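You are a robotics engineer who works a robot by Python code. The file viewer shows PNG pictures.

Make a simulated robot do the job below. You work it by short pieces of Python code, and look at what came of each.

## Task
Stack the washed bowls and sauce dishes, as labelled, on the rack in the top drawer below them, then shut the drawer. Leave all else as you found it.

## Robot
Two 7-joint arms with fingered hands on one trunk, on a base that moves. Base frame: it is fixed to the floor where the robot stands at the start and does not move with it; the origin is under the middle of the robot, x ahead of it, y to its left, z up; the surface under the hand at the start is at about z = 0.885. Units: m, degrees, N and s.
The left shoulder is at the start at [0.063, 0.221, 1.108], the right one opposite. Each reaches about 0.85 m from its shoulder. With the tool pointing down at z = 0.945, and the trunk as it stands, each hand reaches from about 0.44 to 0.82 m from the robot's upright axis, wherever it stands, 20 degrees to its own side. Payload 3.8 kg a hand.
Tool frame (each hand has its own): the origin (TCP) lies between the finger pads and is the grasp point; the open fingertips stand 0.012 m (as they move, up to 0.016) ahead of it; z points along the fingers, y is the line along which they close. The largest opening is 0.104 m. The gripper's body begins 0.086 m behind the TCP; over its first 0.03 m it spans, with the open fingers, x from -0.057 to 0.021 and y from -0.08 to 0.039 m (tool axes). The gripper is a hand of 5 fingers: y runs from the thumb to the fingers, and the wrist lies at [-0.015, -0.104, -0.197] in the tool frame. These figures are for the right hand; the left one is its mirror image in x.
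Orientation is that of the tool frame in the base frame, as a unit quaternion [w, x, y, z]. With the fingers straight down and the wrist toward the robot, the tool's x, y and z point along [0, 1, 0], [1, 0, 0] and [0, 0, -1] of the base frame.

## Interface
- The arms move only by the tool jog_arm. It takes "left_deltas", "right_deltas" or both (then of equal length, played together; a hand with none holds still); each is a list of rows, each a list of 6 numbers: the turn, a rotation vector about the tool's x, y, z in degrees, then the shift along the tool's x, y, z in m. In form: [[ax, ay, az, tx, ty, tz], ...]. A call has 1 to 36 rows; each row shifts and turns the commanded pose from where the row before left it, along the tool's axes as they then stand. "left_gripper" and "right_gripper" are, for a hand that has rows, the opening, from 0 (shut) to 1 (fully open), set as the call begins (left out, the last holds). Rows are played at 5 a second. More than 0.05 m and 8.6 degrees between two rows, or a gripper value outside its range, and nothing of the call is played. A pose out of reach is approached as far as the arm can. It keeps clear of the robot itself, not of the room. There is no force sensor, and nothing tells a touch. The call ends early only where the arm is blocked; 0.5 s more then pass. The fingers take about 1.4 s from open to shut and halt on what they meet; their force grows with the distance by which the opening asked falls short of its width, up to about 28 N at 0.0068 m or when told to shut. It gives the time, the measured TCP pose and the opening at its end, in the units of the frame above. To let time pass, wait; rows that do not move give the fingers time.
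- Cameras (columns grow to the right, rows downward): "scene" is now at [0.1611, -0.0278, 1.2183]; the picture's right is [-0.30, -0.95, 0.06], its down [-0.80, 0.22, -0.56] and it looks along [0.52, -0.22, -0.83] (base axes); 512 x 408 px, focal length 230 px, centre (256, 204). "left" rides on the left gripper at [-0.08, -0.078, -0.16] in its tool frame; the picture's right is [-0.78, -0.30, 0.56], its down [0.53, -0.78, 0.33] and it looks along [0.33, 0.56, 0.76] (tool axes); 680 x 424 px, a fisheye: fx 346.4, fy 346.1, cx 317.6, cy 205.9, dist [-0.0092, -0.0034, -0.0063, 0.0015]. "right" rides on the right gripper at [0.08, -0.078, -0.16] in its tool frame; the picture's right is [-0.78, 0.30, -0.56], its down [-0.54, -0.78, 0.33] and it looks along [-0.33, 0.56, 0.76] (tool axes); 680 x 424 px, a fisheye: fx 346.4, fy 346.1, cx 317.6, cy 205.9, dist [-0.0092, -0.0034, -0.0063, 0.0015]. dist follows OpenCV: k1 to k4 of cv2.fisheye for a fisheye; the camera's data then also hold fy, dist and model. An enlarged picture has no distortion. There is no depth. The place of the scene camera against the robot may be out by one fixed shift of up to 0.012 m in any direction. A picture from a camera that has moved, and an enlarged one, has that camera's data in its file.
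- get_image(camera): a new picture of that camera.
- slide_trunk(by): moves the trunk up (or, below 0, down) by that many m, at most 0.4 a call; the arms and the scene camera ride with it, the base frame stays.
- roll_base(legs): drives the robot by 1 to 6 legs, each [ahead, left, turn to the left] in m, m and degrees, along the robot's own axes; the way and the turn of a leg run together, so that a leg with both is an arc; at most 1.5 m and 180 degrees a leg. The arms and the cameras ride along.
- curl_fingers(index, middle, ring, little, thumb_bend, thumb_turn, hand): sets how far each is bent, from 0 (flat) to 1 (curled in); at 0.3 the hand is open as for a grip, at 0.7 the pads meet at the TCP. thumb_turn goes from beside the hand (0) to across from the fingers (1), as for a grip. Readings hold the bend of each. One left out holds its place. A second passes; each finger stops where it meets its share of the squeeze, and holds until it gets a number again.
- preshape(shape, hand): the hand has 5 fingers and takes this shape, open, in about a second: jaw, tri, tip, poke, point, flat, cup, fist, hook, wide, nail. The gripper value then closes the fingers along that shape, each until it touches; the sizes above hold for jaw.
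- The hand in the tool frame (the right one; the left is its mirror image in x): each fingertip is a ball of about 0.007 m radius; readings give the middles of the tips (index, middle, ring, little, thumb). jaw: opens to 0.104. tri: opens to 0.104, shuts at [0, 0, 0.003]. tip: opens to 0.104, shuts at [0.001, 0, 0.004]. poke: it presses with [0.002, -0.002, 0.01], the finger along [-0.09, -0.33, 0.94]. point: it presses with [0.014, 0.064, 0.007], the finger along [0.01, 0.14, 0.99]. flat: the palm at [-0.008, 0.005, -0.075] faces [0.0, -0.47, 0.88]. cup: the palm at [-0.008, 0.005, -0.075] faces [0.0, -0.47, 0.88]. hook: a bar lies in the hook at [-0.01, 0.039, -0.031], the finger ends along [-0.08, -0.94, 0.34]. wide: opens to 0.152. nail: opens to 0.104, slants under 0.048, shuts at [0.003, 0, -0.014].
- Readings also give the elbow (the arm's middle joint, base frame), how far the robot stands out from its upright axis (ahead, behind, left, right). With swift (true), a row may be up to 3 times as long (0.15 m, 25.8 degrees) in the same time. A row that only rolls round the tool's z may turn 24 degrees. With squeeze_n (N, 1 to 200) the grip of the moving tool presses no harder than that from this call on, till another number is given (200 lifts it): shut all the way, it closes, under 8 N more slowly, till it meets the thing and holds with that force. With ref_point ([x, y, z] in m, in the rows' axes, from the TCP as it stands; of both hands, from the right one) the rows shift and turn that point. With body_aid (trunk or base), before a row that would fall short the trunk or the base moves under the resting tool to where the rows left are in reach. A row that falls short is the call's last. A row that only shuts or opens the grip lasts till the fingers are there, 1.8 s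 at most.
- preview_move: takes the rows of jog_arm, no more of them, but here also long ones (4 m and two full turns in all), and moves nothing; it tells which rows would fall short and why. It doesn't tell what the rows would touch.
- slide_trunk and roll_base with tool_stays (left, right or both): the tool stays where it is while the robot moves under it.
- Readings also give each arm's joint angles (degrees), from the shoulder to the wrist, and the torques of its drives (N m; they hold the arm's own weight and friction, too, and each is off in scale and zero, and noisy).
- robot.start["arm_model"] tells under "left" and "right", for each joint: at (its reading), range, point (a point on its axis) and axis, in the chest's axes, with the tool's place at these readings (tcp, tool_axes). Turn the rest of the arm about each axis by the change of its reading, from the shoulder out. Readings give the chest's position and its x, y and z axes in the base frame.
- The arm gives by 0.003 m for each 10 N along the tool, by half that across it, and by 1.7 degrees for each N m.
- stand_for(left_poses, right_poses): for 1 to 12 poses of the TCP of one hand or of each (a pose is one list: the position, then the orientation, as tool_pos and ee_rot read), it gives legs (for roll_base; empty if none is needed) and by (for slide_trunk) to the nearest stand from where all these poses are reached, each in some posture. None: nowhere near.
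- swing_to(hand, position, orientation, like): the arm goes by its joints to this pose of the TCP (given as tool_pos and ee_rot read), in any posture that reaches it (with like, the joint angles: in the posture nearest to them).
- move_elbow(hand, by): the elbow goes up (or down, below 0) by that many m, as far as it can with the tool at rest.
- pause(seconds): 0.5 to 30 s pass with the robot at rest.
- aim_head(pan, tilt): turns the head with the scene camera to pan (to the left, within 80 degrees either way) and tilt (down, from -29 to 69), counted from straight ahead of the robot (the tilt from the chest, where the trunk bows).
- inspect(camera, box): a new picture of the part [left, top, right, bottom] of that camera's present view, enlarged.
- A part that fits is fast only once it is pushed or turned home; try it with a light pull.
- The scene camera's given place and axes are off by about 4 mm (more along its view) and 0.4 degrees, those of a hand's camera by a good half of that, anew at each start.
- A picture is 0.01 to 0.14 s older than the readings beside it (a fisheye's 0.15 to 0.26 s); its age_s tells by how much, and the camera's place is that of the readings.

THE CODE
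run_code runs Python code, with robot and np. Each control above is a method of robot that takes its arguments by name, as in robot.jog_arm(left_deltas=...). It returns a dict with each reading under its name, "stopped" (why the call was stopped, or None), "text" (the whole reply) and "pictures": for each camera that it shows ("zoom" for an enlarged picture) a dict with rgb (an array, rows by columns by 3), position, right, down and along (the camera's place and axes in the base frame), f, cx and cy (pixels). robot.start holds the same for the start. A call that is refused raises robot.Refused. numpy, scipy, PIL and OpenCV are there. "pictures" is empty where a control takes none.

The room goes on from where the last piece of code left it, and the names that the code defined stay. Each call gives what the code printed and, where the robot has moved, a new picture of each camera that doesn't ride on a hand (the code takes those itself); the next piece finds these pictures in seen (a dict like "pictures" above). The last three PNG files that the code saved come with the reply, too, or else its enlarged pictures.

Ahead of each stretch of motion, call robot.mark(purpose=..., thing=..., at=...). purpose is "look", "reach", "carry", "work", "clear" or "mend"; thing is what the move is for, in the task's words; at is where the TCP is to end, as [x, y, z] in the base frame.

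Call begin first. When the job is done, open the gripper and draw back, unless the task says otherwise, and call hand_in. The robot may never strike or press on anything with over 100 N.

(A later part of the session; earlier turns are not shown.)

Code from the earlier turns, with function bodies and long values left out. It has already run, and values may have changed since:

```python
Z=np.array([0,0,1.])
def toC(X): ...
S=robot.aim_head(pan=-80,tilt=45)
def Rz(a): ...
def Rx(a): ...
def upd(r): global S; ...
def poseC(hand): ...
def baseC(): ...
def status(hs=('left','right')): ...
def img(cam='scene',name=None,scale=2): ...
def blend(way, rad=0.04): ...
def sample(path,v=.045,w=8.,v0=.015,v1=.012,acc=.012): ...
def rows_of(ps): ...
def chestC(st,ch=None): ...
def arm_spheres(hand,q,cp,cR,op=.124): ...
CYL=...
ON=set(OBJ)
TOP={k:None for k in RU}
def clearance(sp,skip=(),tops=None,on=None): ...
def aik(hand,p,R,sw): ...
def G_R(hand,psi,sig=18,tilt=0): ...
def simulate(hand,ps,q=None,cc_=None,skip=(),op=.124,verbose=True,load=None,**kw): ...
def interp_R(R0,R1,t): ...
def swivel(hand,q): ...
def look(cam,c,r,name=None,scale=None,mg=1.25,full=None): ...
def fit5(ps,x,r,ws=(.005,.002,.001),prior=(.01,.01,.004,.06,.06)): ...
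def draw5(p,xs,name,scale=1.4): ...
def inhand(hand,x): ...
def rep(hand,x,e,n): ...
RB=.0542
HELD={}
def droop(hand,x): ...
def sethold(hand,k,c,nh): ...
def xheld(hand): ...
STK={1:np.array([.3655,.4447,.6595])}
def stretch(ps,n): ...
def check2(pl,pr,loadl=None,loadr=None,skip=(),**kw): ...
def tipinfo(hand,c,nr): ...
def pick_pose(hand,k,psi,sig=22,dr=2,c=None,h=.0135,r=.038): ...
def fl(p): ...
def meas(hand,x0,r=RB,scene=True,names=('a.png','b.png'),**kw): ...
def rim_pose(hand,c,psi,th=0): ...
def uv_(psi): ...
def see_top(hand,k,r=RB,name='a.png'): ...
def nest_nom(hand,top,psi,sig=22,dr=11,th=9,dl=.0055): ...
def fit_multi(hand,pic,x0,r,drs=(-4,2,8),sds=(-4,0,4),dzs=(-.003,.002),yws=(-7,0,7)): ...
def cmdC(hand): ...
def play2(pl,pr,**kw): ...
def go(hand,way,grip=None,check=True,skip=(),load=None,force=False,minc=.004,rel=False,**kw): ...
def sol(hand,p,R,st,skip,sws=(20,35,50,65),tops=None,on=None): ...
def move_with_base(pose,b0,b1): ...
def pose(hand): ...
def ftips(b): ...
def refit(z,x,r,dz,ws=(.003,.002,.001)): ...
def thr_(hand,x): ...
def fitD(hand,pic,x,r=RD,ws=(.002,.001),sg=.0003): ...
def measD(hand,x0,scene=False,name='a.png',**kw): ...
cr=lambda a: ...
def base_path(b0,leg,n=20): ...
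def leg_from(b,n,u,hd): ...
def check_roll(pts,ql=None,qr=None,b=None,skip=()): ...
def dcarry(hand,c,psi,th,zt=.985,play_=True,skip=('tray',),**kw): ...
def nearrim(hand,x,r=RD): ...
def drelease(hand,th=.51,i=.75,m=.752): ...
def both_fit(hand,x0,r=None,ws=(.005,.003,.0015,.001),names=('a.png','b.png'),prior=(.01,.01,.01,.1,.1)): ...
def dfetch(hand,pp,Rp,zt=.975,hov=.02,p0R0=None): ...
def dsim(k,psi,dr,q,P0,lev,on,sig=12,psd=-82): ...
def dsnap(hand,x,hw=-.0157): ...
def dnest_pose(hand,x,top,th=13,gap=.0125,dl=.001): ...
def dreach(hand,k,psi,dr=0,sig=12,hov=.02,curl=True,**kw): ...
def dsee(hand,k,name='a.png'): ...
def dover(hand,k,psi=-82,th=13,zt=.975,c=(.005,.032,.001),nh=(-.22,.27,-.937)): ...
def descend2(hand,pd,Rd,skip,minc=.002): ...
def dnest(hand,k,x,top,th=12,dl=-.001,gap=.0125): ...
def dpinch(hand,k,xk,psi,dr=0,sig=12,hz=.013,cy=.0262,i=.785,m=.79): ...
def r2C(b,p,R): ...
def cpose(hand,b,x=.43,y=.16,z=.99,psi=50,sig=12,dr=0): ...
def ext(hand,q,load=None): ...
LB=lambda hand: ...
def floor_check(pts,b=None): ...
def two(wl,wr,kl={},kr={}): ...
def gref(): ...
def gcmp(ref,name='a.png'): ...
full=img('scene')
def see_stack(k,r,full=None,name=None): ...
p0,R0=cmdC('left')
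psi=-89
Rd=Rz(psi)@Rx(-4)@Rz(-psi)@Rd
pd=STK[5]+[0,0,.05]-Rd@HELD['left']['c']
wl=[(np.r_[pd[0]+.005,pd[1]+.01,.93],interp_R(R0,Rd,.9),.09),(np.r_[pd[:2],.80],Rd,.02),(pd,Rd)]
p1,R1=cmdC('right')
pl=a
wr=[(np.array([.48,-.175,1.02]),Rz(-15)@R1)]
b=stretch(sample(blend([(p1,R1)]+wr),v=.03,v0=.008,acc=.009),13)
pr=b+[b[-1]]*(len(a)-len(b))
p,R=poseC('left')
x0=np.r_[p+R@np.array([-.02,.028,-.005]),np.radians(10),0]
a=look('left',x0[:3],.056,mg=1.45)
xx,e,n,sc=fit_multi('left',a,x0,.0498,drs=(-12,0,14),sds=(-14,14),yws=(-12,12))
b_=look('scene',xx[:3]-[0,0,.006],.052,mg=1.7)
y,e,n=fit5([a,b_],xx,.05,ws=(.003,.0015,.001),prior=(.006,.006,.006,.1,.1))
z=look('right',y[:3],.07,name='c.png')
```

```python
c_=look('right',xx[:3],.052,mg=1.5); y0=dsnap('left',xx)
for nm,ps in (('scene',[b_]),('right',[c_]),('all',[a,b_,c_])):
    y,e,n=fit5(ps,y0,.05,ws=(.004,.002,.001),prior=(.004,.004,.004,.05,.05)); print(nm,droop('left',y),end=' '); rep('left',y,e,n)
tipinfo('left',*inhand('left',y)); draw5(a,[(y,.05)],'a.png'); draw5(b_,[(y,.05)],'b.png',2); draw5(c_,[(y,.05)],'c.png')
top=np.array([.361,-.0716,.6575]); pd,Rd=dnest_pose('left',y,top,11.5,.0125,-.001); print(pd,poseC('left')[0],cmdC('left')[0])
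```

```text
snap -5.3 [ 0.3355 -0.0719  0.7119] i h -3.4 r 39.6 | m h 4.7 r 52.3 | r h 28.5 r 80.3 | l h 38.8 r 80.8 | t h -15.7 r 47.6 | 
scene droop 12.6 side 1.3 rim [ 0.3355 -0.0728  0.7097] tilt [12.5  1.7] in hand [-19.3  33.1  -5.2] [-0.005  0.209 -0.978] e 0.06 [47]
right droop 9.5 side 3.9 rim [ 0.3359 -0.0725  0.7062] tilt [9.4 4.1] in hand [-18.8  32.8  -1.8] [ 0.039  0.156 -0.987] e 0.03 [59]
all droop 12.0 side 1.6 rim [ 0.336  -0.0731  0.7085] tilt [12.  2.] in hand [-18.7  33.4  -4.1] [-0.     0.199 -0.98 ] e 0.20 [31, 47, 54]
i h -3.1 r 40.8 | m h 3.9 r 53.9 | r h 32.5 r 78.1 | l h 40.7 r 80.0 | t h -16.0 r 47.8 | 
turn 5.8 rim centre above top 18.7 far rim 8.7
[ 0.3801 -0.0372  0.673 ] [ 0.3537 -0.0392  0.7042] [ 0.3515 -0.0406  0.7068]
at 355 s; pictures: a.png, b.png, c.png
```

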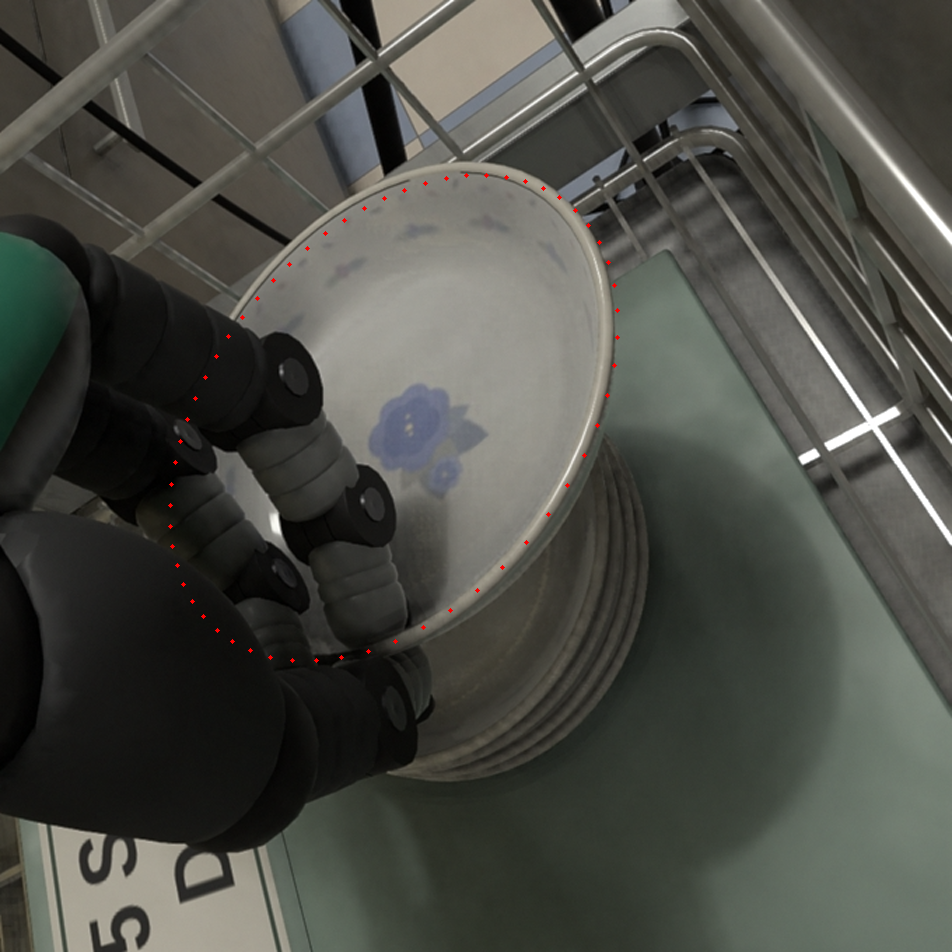

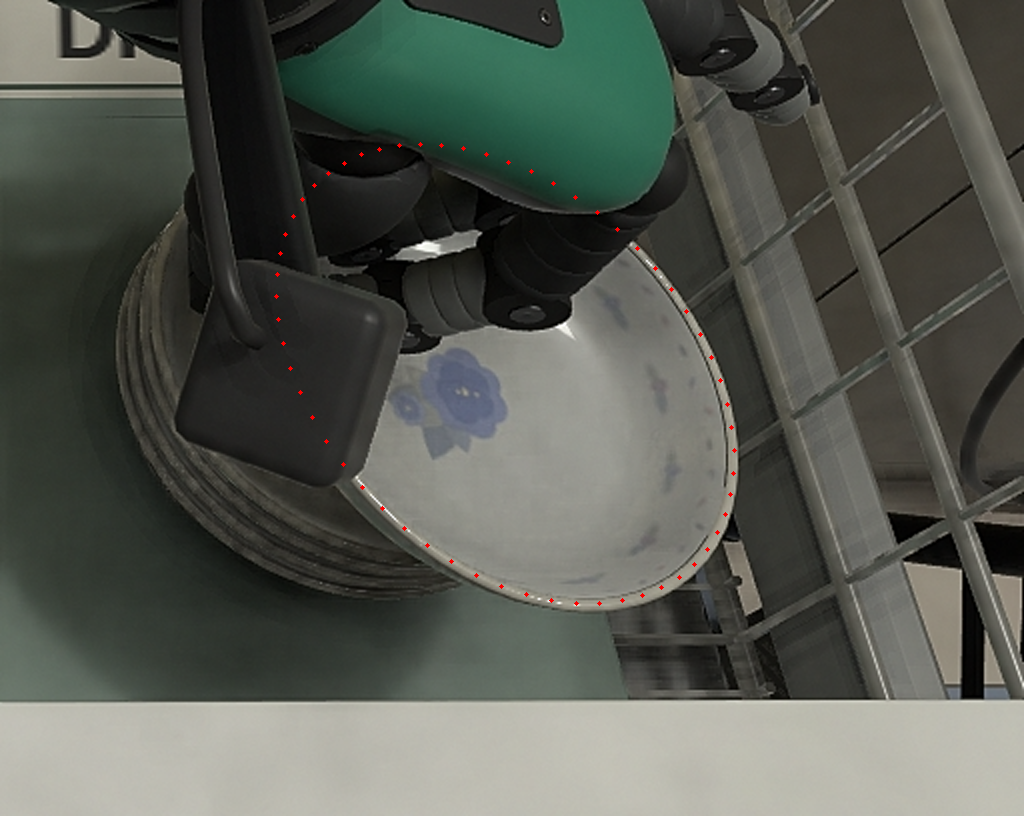

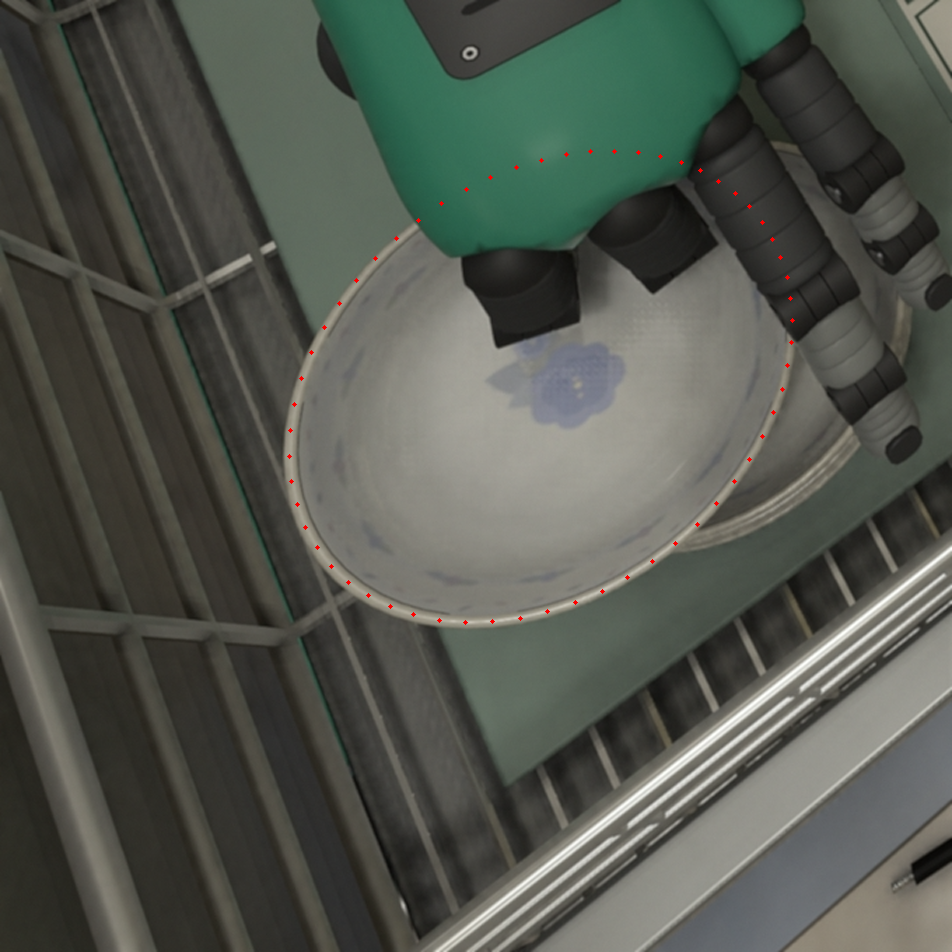

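```python
y[:3]=[.3357,-.0728,.709]; sethold('left','dR',*inhand('left',y))
p,R=poseC('left'); pc,Rc=cmdC('left'); d=np.r_[top[:2]-y[:2],-.009]
go('left',[(pc+d+.4*(p-pc)*[1,1,0]*0,Rc)],skip=('tray','s5'),v=.008,v0=.005,v1=.003,acc=.004); status(['left']); print(S['left_bend'],np.round(np.array(S['left_fingertips'])[[0,1,4]]*1000,1).tolist())
def tri_fit(x0):
    a=look('left',x0[:3],.054,mg=1.45); xx,e,n,sc=fit_multi('left',a,x0,.0498,drs=(-8,0,8),sds=(-8,8),yws=(-8,8)); print('left',droop('left',xx),'score %.0f'%sc,end=' '); rep('left',xx,e,n)
    y0=dsnap('left',xx); b_=look('scene',xx[:3]-[0,0,.006],.052,mg=1.7); c_=look('right',xx[:3],.052,mg=1.5)
    for nm,ps in (('scene',[b_]),('right',[c_]),('all',[a,b_,c_])):
        y,e,n=fit5(ps,y0,.05,ws=(.004,.002,.001),prior=(.004,.004,.004,.05,.05)); print(nm,droop('left',y),end=' '); rep('left',y,e,n)
    tipinfo('left',*inhand('left',y)); draw5(a,[(y,.05)],'a.png'); draw5(b_,[(y,.05)],'b.png',2); draw5(c_,[(y,.05)],'c.png'); return y
y=tri_fit(xheld('left'))
```

```text
rows 5 clear 20 sideR sph 35 row 0 | load 9000 None None| err 0.0 | lim j2 22 | dq 2 | q [ 60.  -1. -80.  74.  63. -53. -21.] elb [0.27 0.37 0.93]
t 356.4 base [-0.014   0.1816 -0.2589] chest [0.0082 0.1829 1.1181] stopped None
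left [ 0.3787 -0.0375  0.696 ] y [ 0.03 -1.   -0.01] z [-0.03  0.01 -1.  ] open 0.0 q [60.1, -0.9, -79.6, 74.1, 62.1, -53.5, -20.7] elb [0.27  0.368 0.923]
[0.76, 0.79, 0.0, 0.01, 0.68, 1.0] [[-5.9, -4.3, -6.5], [8.2, -7.9, -14.0], [1.1, -11.9, 3.0]]
left droop 14.5 side -2.8 score 54 rim [ 0.3533 -0.0724  0.6932] tilt [14.6 -2.5] in hand [-26.2  34.2   3.3] [-0.078  0.242 -0.967] e 0.05 [59]
snap -4.1 [ 0.3523 -0.0702  0.6965] i h -4.1 r 42.4 | m h 1.2 r 55.2 | r h 34.6 r 85.4 | l h 40.1 r 90.3 | t h -15.7 r 49.9 | 
scene droop 14.5 side -2.9 rim [ 0.3524 -0.0723  0.694 ] tilt [14.6 -2.5] in hand [-27.2  34.1   2.5] [-0.078  0.242 -0.967] e 0.07 [54]
right droop 14.4 side -3.5 rim [ 0.3535 -0.0699  0.6911] tilt [14.5 -3.1] in hand [-26.   31.8   5.3] [-0.089  0.241 -0.967] e 0.05 [72]
all droop 15.4 side -3.0 rim [ 0.3534 -0.0708  0.6957] tilt [15.4 -2.6] in hand [-26.2  32.6   0.7] [-0.08   0.256 -0.963] e 0.13 [59, 21, 40]
i h -4.1 r 42.6 | m h 1.1 r 55.2 | r h 35.9 r 83.8 | l h 41.1 r 88.9 | t h -15.8 r 49.8 |
at 356 s; pictures: scene, a.png, b.png, c.png
```

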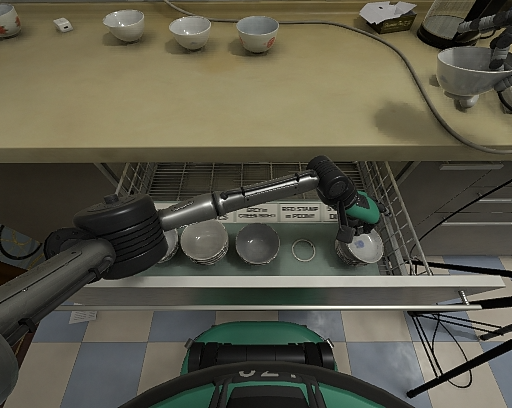

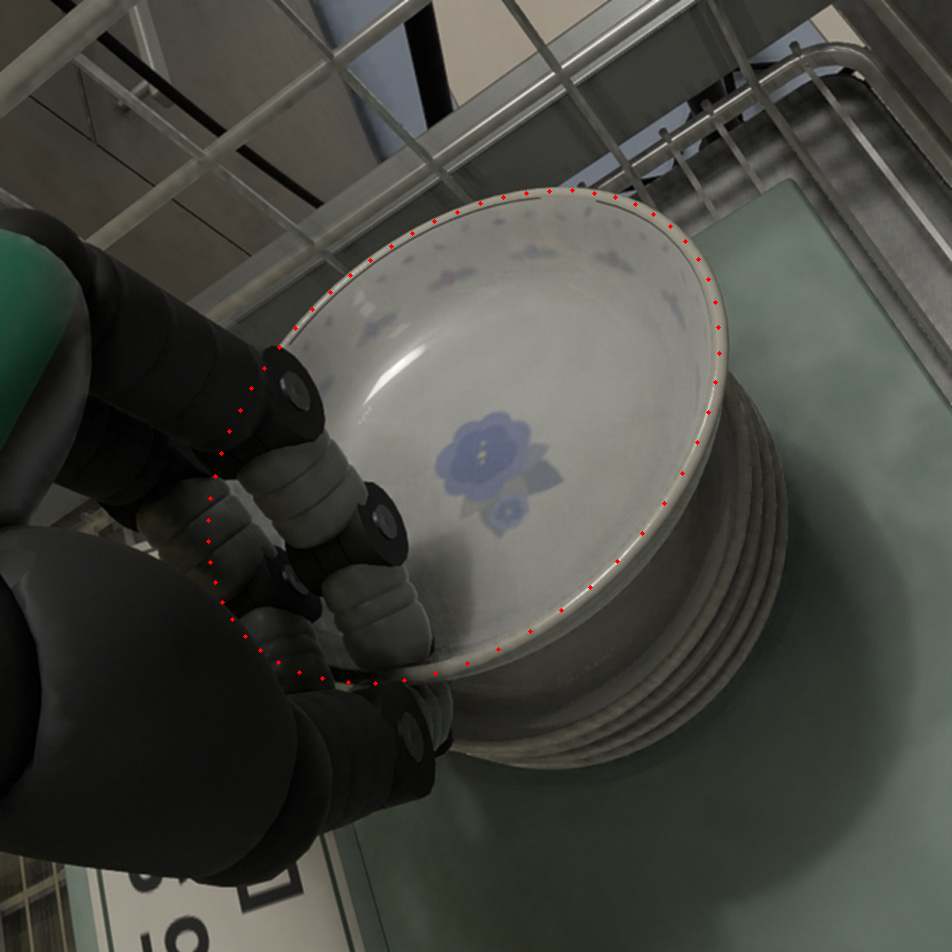

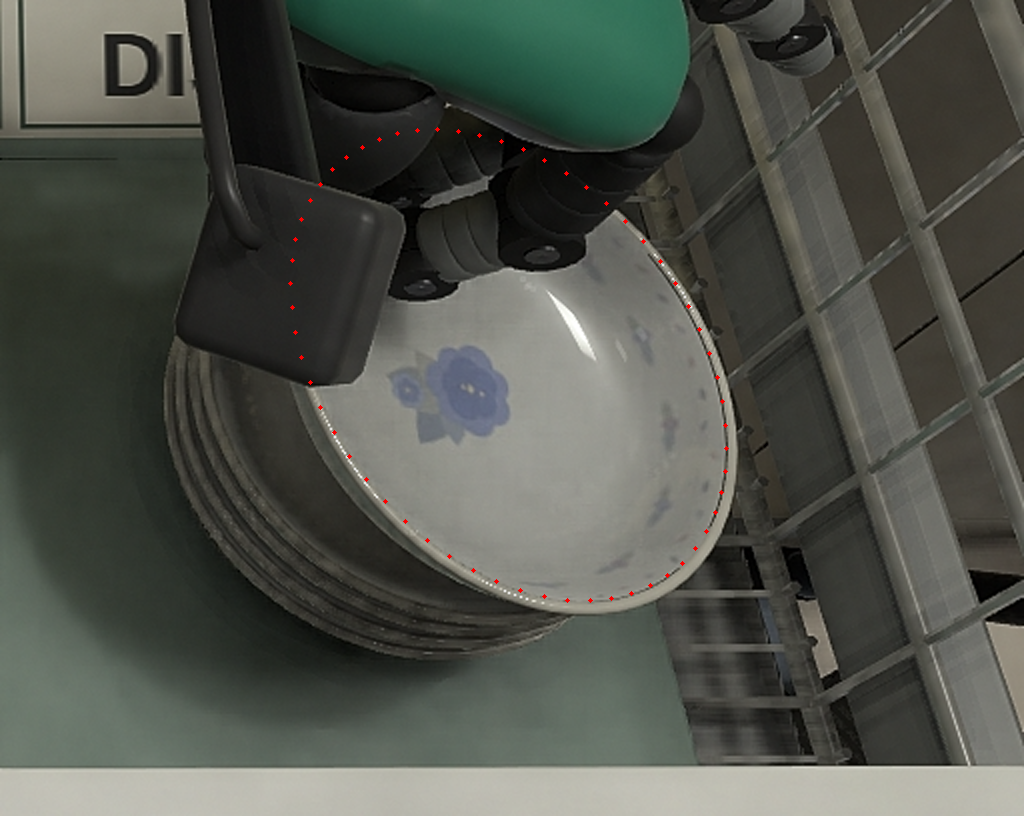

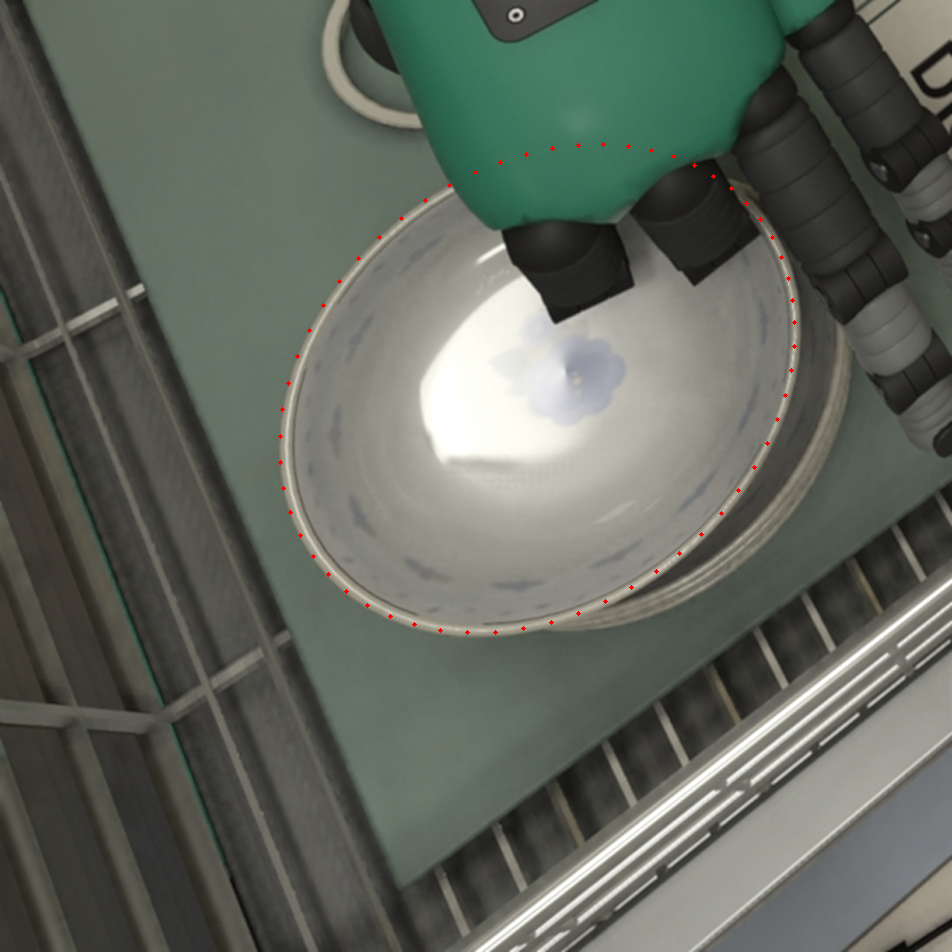

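```python
y[:3]=[.353,-.0714,.694]; y[3:]=np.radians([14.6,-2.7]); sethold('left','dR',*inhand('left',y))
p,R=poseC('left'); pc,Rc=cmdC('left'); T=p+R@np.array(S['left_fingertips'][4]); e=uv_(-105)
d=np.r_[top[:2]-y[:2]-.0012*e[:2],top[2]+.0125-T[2]]; print(d,pc-p); goal=p+d
go('left',[(pc+d*[1,1,.4],Rc,.004),(pc+d,Rc)],skip=('tray','s5'),v=.007,v0=.005,v1=.003,acc=.004); print(goal,poseC('left')[0]); print(S['left_bend'],np.round(np.array(S['left_fingertips'])[[0,1,4]]*1000,1).tolist())
y=tri_fit(xheld('left'))
```

```text
[ 0.0083  0.001  -0.0231] [-0.0014 -0.0013  0.0012]
  rows 5 clear 22 sideR sph 35 row 0 | load 9000 None None| err 0.0 | lim j2 20 | dq 2 | q [ 59.  -3. -80.  68.  64. -51. -26.] elb [0.27 0.36 0.92]
[ 0.387  -0.0365  0.6729] [ 0.3865 -0.0375  0.673 ]
[0.76, 0.79, 0.0, 0.01, 0.68, 1.0] [[-5.9, -4.3, -6.5], [8.2, -7.9, -14.0], [1.1, -11.9, 3.0]]
left droop 14.2 side -2.5 score 46 rim [ 0.3606 -0.0689  0.6699] tilt [14.3 -2.1] in hand [-26.7  30.6   3.6] [-0.071  0.237 -0.969] e 0.10 [59]
snap -6.3 [ 0.359  -0.0656  0.675 ] i h -4.2 r 38.9 | m h 1.2 r 52.2 | r h 34.3 r 89.5 | l h 40.1 r 93.0 | t h -15.7 r 46.6 | 
scene droop 13.5 side -2.4 rim [ 0.3604 -0.0717  0.6705] tilt [13.6 -2. ] in hand [-27.   33.4   2.9] [-0.07   0.224 -0.972] e 0.08 [54]
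right droop 1.8 side -3.8 rim [ 0.3612 -0.0666  0.6715] tilt [ 1.9 -3.8] in hand [-26.1  28.4   2. ] [-0.096  0.022 -0.995] e 0.13 [50]
all droop 17.0 side -5.9 rim [ 0.3603 -0.0673  0.6767] tilt [17.2 -5.5] in hand [-27.1  29.   -3.2] [-0.13   0.285 -0.95 ] e 0.17 [32, 37, 20]
i h -9.0 r 38.6 | m h -4.8 r 52.0 | r h 31.7 r 87.9 | l h 35.1 r 92.5 | t h -21.1 r 45.4 |
at 358 s; pictures: scene, a.png, b.png, c.png
```

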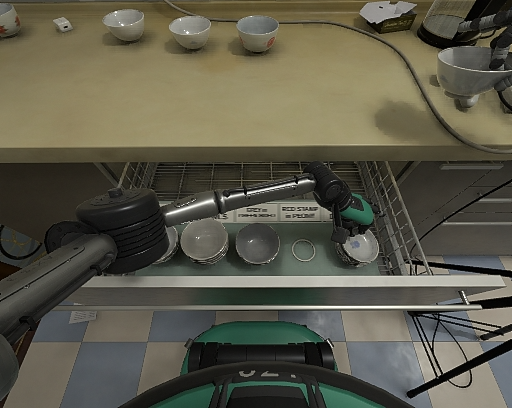

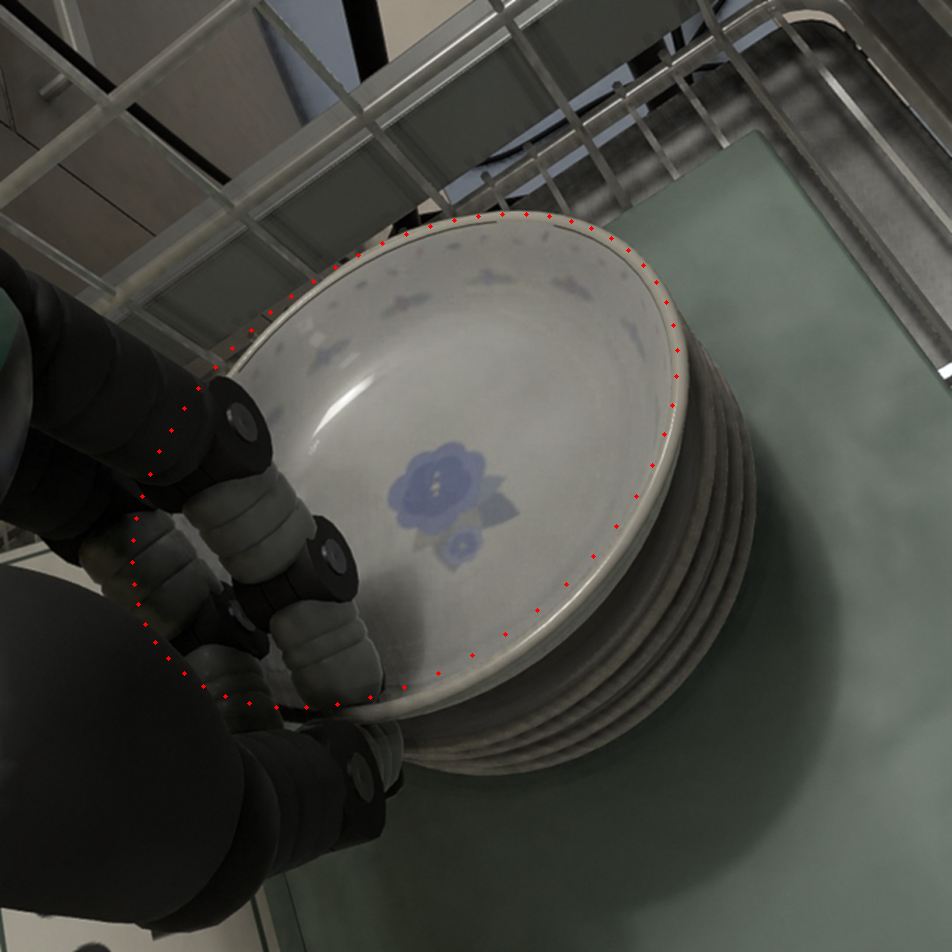

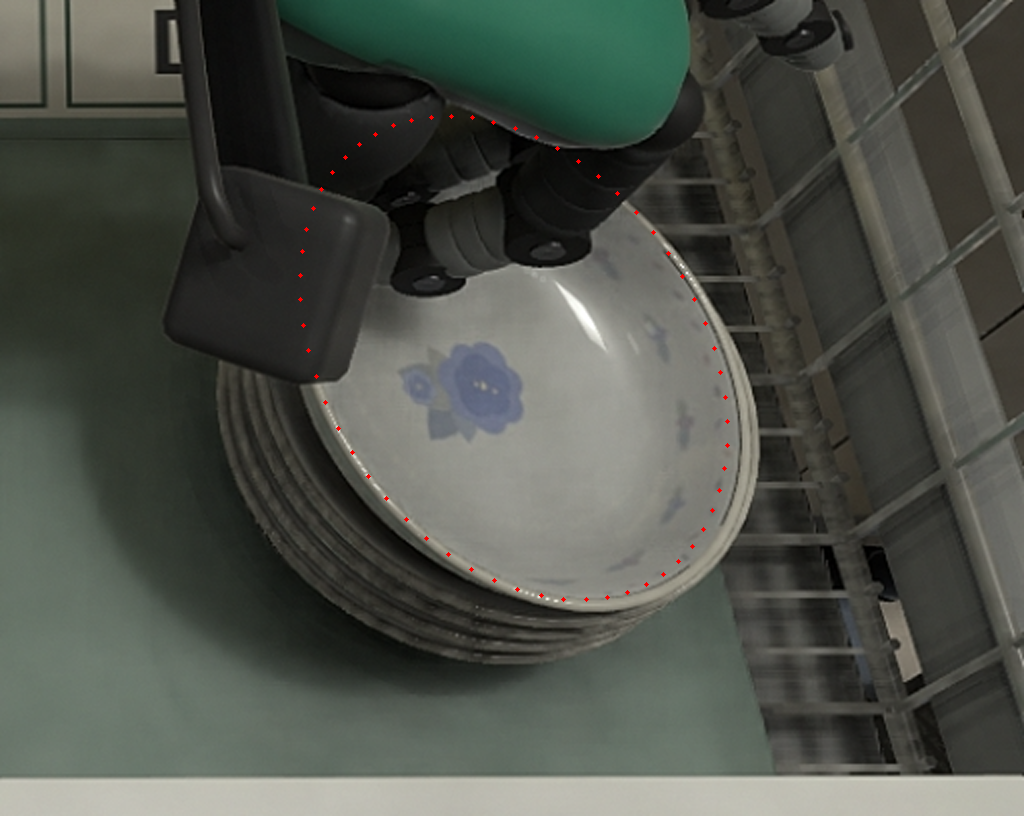

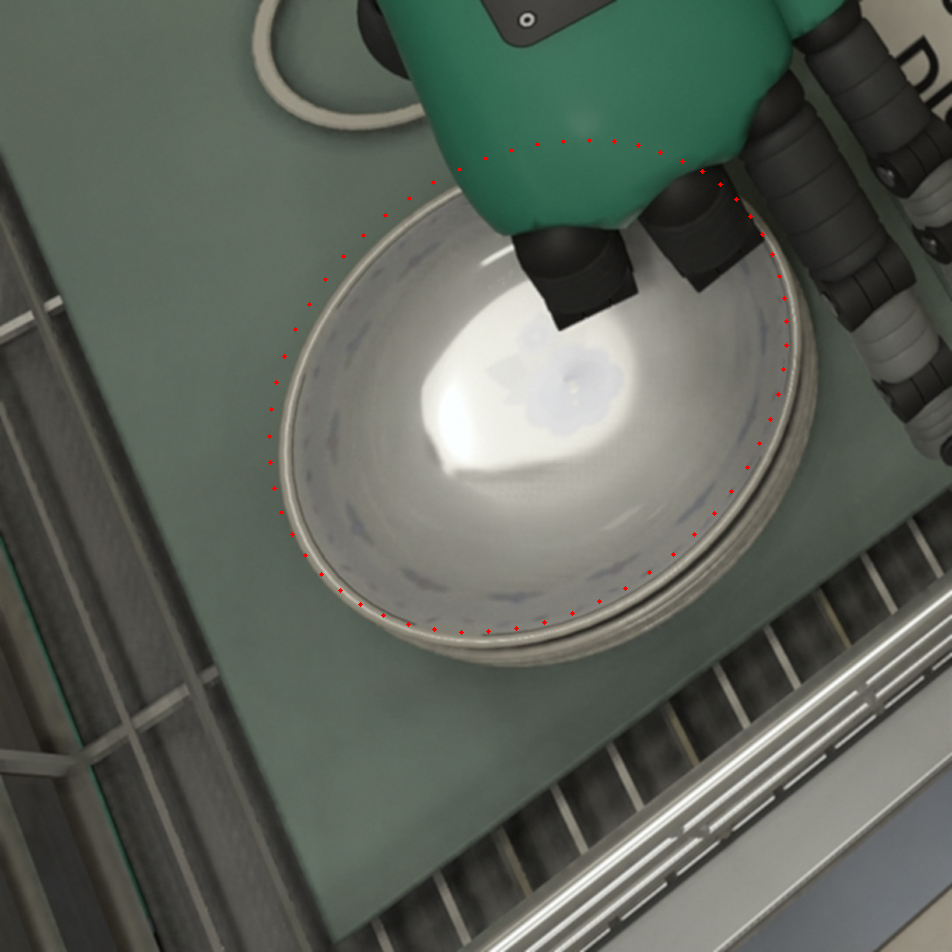

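```python
robot.mark(purpose='clear',thing='sauce dish',at=fl(poseC('left')[0]+[0,0,.1]))
upd(robot.curl_fingers(hand='left',index=.758,middle=.785,thumb_bend=.5)); HELD.pop('left',None); print(S['left_bend'],np.round(np.array(S['left_fingertips'])[[0,1,4]]*1000).tolist())
y=both_fit('left',np.r_[top[:2],top[2]+.009,0,0],.05,prior=(.006,.006,.002,.1,.1))
```

```text
[0.75, 0.78, 0.0, 0.01, 0.48, 1.0] [[-5.0, -4.0, -4.0], [10.0, -7.0, -13.0], [-1.0, -35.0, 3.0]]
hand droop -0.0 side 1.0 rim [ 0.3615 -0.07    0.6649] tilt [-0.  1.] in hand [-25.6  31.8   8.8] [-0.012 -0.009 -1.   ] e 0.08 [60]
scene droop -0.1 side 0.2 rim [ 0.3614 -0.0736  0.6637] tilt [-0.1  0.2] in hand [-25.7  35.4  10. ] [-0.026 -0.01  -1.   ] e 0.08 [57]
both droop -1.1 side 0.1 rim [ 0.3635 -0.0769  0.6569] tilt [-1.1  0. ] in hand [-23.5  38.9  16.7] [-0.028 -0.029 -0.999] e 0.14 [43, 59]
i h 21.4 r 46.0 | m h 29.8 r 56.4 | r h 37.8 r 82.9 | l h 50.4 r 87.1 | t h 14.9 r 76.7 |
at 359 s; pictures: scene, a.png, b.png
```

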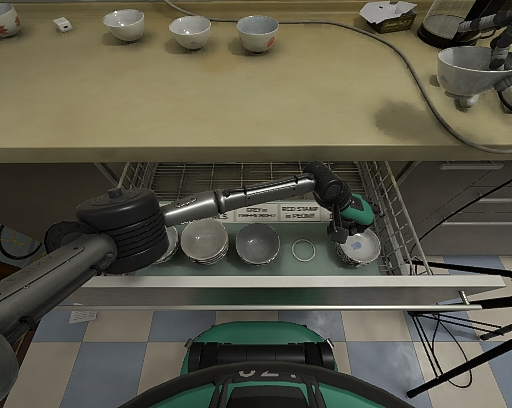

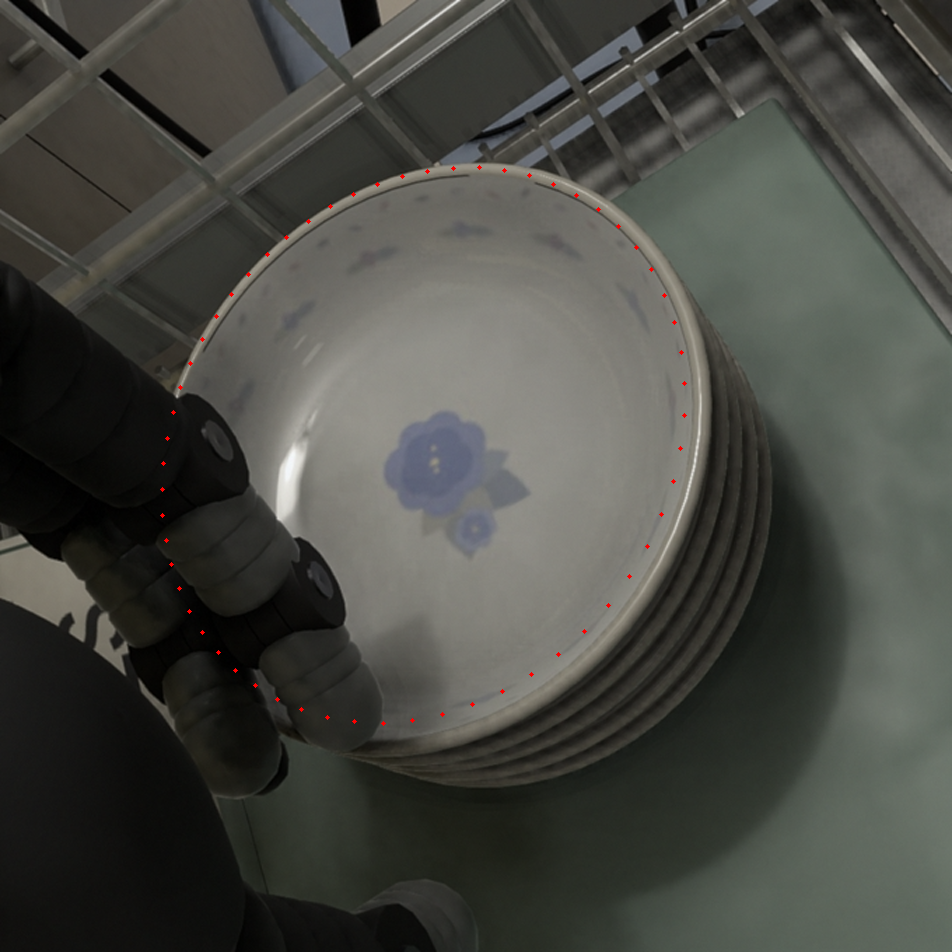

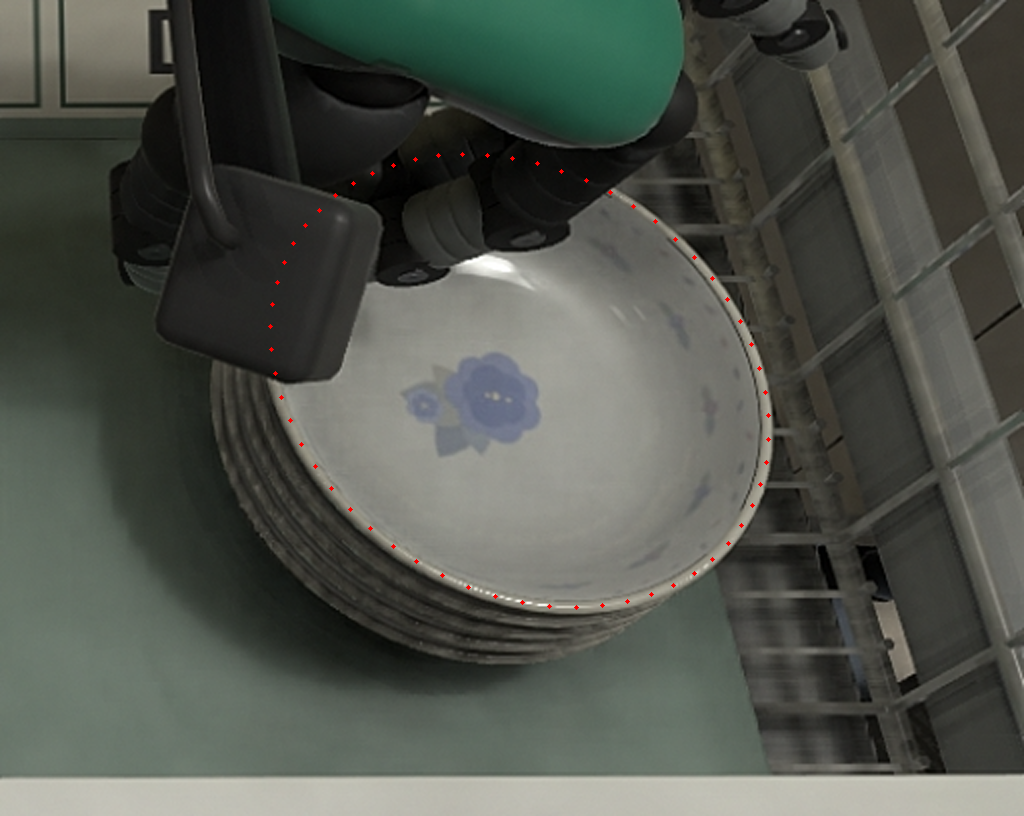

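```python
STK[5]=np.array([.361,-.0715,.666]); TOP[5]=.667; STK[1]=np.array([.365,.4452,.6735])
p0,R0=cmdC('left'); RL=G_R('left',5,18,3); PLw=np.array([.50,.70,1.01])
wl=[(np.r_[p0[:2]+[-.01,.003],.80],R0,.02),(np.r_[.385,.03,.96],interp_R(R0,RL,.05),.08),(PLw,RL)]
a=sample(blend([(p0,R0)]+wl),v=.048,v0=.01)
p1,R1=cmdC('right'); psiR=54; pd,Rd=rim_pose('right',STK[1]+uv_(psiR)*.004+[0,0,.073],psiR,9)
wr=[(np.r_[pd[0]+.01,pd[1]-.01,.97],interp_R(R1,Rd,.9),.09),(np.r_[pd[:2],.83],Rd,.02),(pd,Rd)]
b=sample(blend([(p1,R1)]+wr),v=.04,v0=.008,acc=.01); print(len(a),len(b))
for dly in (7,10):
    pr=[b[0]]*dly+b; pl=a+[a[-1]]*(len(pr)-len(a))
    print(dly,len(pr),check2(pl,pr,loadr=HELD['right']['load'],skip=('tray','s5')))
print(robot.preview_move(left_deltas=rows_of(pl)[:36],right_deltas=rows_of(pr)[:36])['text'][:200])
```

```text
25 25
  rows 31 clear 23 sideR sph 35 row 0 | load 9000 None None| err 0.1 | lim j4 19 | dq 9 | q [ 58.  94. -38.  86. 109. -60.   2.] elb [0.06 0.7  1.13]
  rows 31 clear 35 s2 sph 28 row 30 | load 14 s1 30| err 0.0 | lim j4 17 | dq 8 | q [ 72.   7. -98.  93.  41. -37.  53.] elb [ 0.3  -0.04  0.97]
  between 88 row 8
7 32 True
  rows 34 clear 23 sideR sph 35 row 0 | load 9000 None None| err 0.1 | lim j4 19 | dq 9 | q [ 58.  94. -38.  86. 109. -60.   2.] elb [0.06 0.7  1.13]
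  rows 34 clear 35 s2 sph 28 row 33 | load 14 s1 33| err 0.0 | lim j4 17 | dq 8 | q [ 72.   7. -98.  93.  41. -37.  53.] elb [ 0.3  -0.04  0.97]
  between 90 row 7
10 35 True
every row is in reach
left fingertips at the last pose, as now bent (base frame): [[0.645, 0.562, 1.015], [0.644, 0.579, 1.018], [0.75, 0.591, 1.028], [0.732, 0.616, 1.033], [0.615, 0.568, 1.005]]
rig
at 359 s; pictures: scene
```

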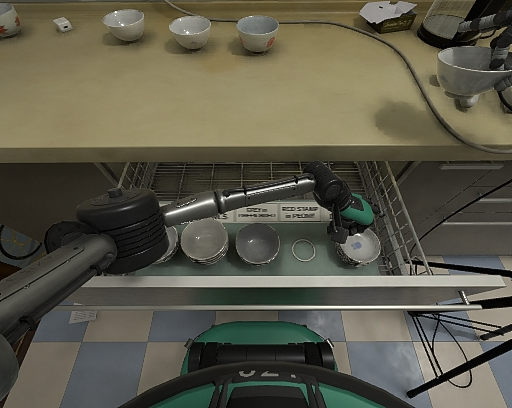

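```python
CYL['charger']=(.99,.79,.035,.915)
def reach_opts(k,st,sig=20,q4=30,hand='left',psis=range(-45,71,5)):
    cp,cR=chestC(np.array(st,float))
    for dr in (3,5,7,9,11,14,18):
        ok=[]
        for psi in psis:
            pp,Rp=pick_pose(hand,k,psi,sig,dr,h=.0105,r=.035); qs=[q for q in aik(hand,cR.T@(pp-cp),cR.T@Rp,55) if q[5]<0]
            if qs and qs[0][3]>=q4:
                c=clearance(arm_spheres(hand,qs[0],cp,cR),skip=(k,))
                if c[0]>.012: ok.append((psi,round(qs[0][3]),round(c[0]*1000)))
        if ok: return dr,max(ok,key=lambda t:t[1]),(ok[0][0],ok[-1][0])
    return None
for st in ((-.03,.70,-60),(-.03,.74,-60),(-.018,.72,-68),(-.018,.76,-68),(-.005,.74,-75),(-.005,.77,-75)):
    print(st,[(k,reach_opts(k,st)) for k in ('Wb','Bf2','Red')])
    pd,Rd=nest_nom('left',STK[1]+[0,0,.013],-66,20,13,10,.004); print('     ring1',sol('left',pd,Rd,st,('tray','s1'),sws=(50,65,80)))
```

```text
(-0.03, 0.7, -60) [('Wb', (3, (10, 47, 26), (-10, 35))), ('Bf2', (7, (-5, 33, 24), (-10, 5))), ('Red', (11, (50, 32, 25), (50, 50)))]
     ring1 50(17 sideL,q1 -21,q4 128) 65(17 sideL,q1 -21,q4 128) 80(17 sideL,q1 -18,q4 128)
(-0.03, 0.74, -60) [('Wb', (3, (10, 40, 26), (-5, 25))), ('Bf2', (18, (-10, 36, 19), (-20, 0))), ('Red', (7, (50, 31, 21), (50, 50)))]
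     ring1 50(17 sideL,q1 -10,q4 123) 65(17 sideL,q1 -6,q4 123) 80(17 sideL,q1 6,q4 123)
(-0.018, 0.72, -68) [('Wb', (3, (10, 58, 26), (-25, 50))), ('Bf2', (3, (-5, 42, 26), (-20, 15))), ('Red', (3, (50, 30, 16), (50, 50)))]
     ring1 50(17 sideL,q1 -29,q4 131) 65(17 sideL,q1 -32,q4 131) 80(17 sideL,q1 -35,q4 131)
(-0.018, 0.76, -68) [('Wb', (3, (5, 52, 26), (-20, 40))), ('Bf2', (7, (-10, 33, 24), (-15, 0))), ('Red', (3, (50, 37, 17), (50, 55)))]
     ring1 50(17 sideL,q1 -19,q4 126) 65(17 sideL,q1 -19,q4 126) 80(17 sideL,q1 -16,q4 126)
(-0.005, 0.74, -75) [('Wb', (3, (10, 65, 26), (-30, 55))), ('Bf2', (3, (-5, 52, 26), (-30, 25))), ('Red', (3, (50, 40, 16), (50, 60)))]
     ring1 50(17 sideL,q1 -35,q4 133) 65(17 sideL,q1 -39,q4 133) 80(17 sideL,q1 -44,q4 133)
(-0.005, 0.77, -75) [('Wb', (3, (5, 61, 26), (-30, 50))), ('Bf2', (3, (-5, 43, 26), (-25, 15))), ('Red', (3, (50, 45, 16), (50, 65)))]
     ring1 50(17 sideL,q1 -28,q4 130) 65(17 sideL,q1 -31,q4 130) 80(17 sideL,q1 -34,q4 130)
at 359 s; pictures: none, as the robot has not moved
```

```python
LBl=LB('left')
def chain(st,q,P0,items,hand='left',on=None,tops=None,zt=1.015):
    cc_=chestC(np.array(st,float)); on=set(ON if on is None else on); tops=dict(tops or TOP)
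    for k,psi,dr,sig,ring,ztop,psd in items:
        pp,Rp=pick_pose(hand,k,psi,sig,dr,h=.0105,r=.035)
        w=([(np.r_[P0[0][:2],.80],P0[1],.02),(np.r_[P0[0][:2]+[.01,0],1.0],interp_R(P0[1],Rp,.1),.08)] if P0[0][2]<.8 else [])+[(np.r_[pp[:2],1.0],Rp,.035),(pp,Rp)]
        print(k,'fetch',end=''); q=simulate(hand,sample(blend([P0]+w)),q=q,cc_=cc_,skip=(k,'tray','s1'),on=on,tops=tops)[0]; on.discard(k); P0=(pp,Rp)
        if ring is None: break
        pd,Rd=nest_nom(hand,np.r_[STK[ring][:2],ztop],psd,sig,dr+10,10,.004)
        w=[(np.r_[pp[:2],zt],Rp,.045),(np.r_[pd[:2],zt],interp_R(Rp,Rd,.9),.085),(np.r_[pd[:2],.83],Rd,.02),(pd,Rd)]
        print('   carry',end=''); q=simulate(hand,sample(blend([P0]+w),v=.04)[2:],q=q,cc_=cc_,skip=('tray','s%d'%ring),on=on,tops=tops,load=LBl)[0]; P0=(pd,Rd); tops[ring]=ztop+.013; print('        sw %.0f'%swivel(hand,q))
    return q,P0
bG=baseC()
for (PLw,psw) in (((.50,.64,1.0),5),((.48,.62,.97),-10)):
    RL=G_R('left',psw,18,3); PLw=np.array(PLw)
    a=sample(blend([(p0,R0),(np.r_[p0[:2]+[-.01,.003],.80],R0,.02),(np.r_[.385,.03,.95],interp_R(R0,RL,.05),.08),(PLw,RL)]),v=.048,v0=.01); qw=simulate('left',a,skip=('tray','s5'))[0]; print('sw %.0f'%swivel('left',qw))
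    for D in ((-.018,.75,-68),):
        Pw=move_with_base((PLw,RL),bG,np.array(D,float)); print(Pw[0])
        chain(D,qw,Pw,[('Wb',0,3,20,1,.686,-66),('Bf2',-10,5,20,1,.699,-66),('Red',50,3,20,None,0,0)],on=set(ON))
```

```text
rows 23 clear 23 sideR sph 35 row 0 | load 9000 None None| err 0.1 | lim j4 18 | dq 9 | q [ 59.  96. -41.  98. 105. -54.  13.] elb [0.05 0.7  1.14]
sw 89
[0.601 0.448 1.   ]
Wb fetch  rows 13 clear 26 counter sph 28 row 12 | load 9000 None None| err 0.1 | lim j4 46 | dq 10 | q [ 57.  77. -33.  52.  62. -53.  47.] elb [0.5  0.81 1.07]
   carry  rows 24 clear 17 sideL sph 26 row 23 | load 14 s2 23| err 24.0 | lim j4 0 | dq 28 | q [  96.   83. -134.  128.   -2.  -28.  111.] elb [0.5  0.83 1.08]
        sw 111
Bf2 fetch  rows 22 clear 20 sideL sph 26 row 0 | load 9000 None None| err 25.4 | lim j4 1 | dq 17 | q [ 109.   54. -118.   33.   97.  -39.   48.] elb [0.49 0.68 1.12]
   carry  rows 23 clear 22 sideL sph 27 row 22 | load 18 s2 22| err 37.4 | lim j3 0 | dq 17 | q [ 109.   84. -147.  130.   -5.  -28.  113.] elb [0.5  0.84 1.09]
        sw 111
Red fetch  rows 27 clear 14 green sph 11 row 22 | load 9000 None None| err 40.2 | lim j3 0 | dq 16 | q [ 164.  101. -123.   36.   36.  -61.   65.] elb [0.48 0.88 1.07]
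  rows 22 clear 23 sideR sph 35 row 0 | load 9000 None None| err 0.1 | lim j4 19 | dq 9 | q [ 55.  97. -43.  97. 119. -54.  -9.] elb [0.05 0.7  1.14]
sw 93
[0.5749 0.4589 0.97  ]
Wb fetch  rows 15 clear 26 counter sph 28 row 14 | load 9000 None None| err 0.1 | lim j5 44 | dq 12 | q [ 53.  76. -25.  52.  59. -55.  46.] elb [0.5  0.81 1.06]
   carry  rows 24 clear 17 sideL sph 26 row 23 | load 14 s2 23| err 24.0 | lim j4 0 | dq 28 | q [  93.   83. -131.  128.   -2.  -28.  110.] elb [0.5  0.83 1.08]
        sw 110
Bf2 fetch  rows 22 clear 20 sideL sph 26 row 0 | load 9000 None None| err 25.4 | lim j4 1 | dq 17 | q [ 109.   54. -117.   33.   96.  -39.   48.] elb [0.49 0.68 1.12]
   carry  rows 23 clear 22 sideL sph 27 row 22 | load 18 s2 22| err 37.4 | lim j3 0 | dq 17 | q [ 109.   84. -146.  130.   -5.  -28.  113.] elb [0.5  0.84 1.09]
        sw 111
Red fetch  rows 27 clear 14 green sph 11 row 22 | load 9000 None None| err 40.2 | lim j3 0 | dq 16 | q [ 164.  101. -123.   36.   36.  -61.   65.] elb [0.48 0.88 1.07]
at 359 s; pictures: none, as the robot has not moved
```

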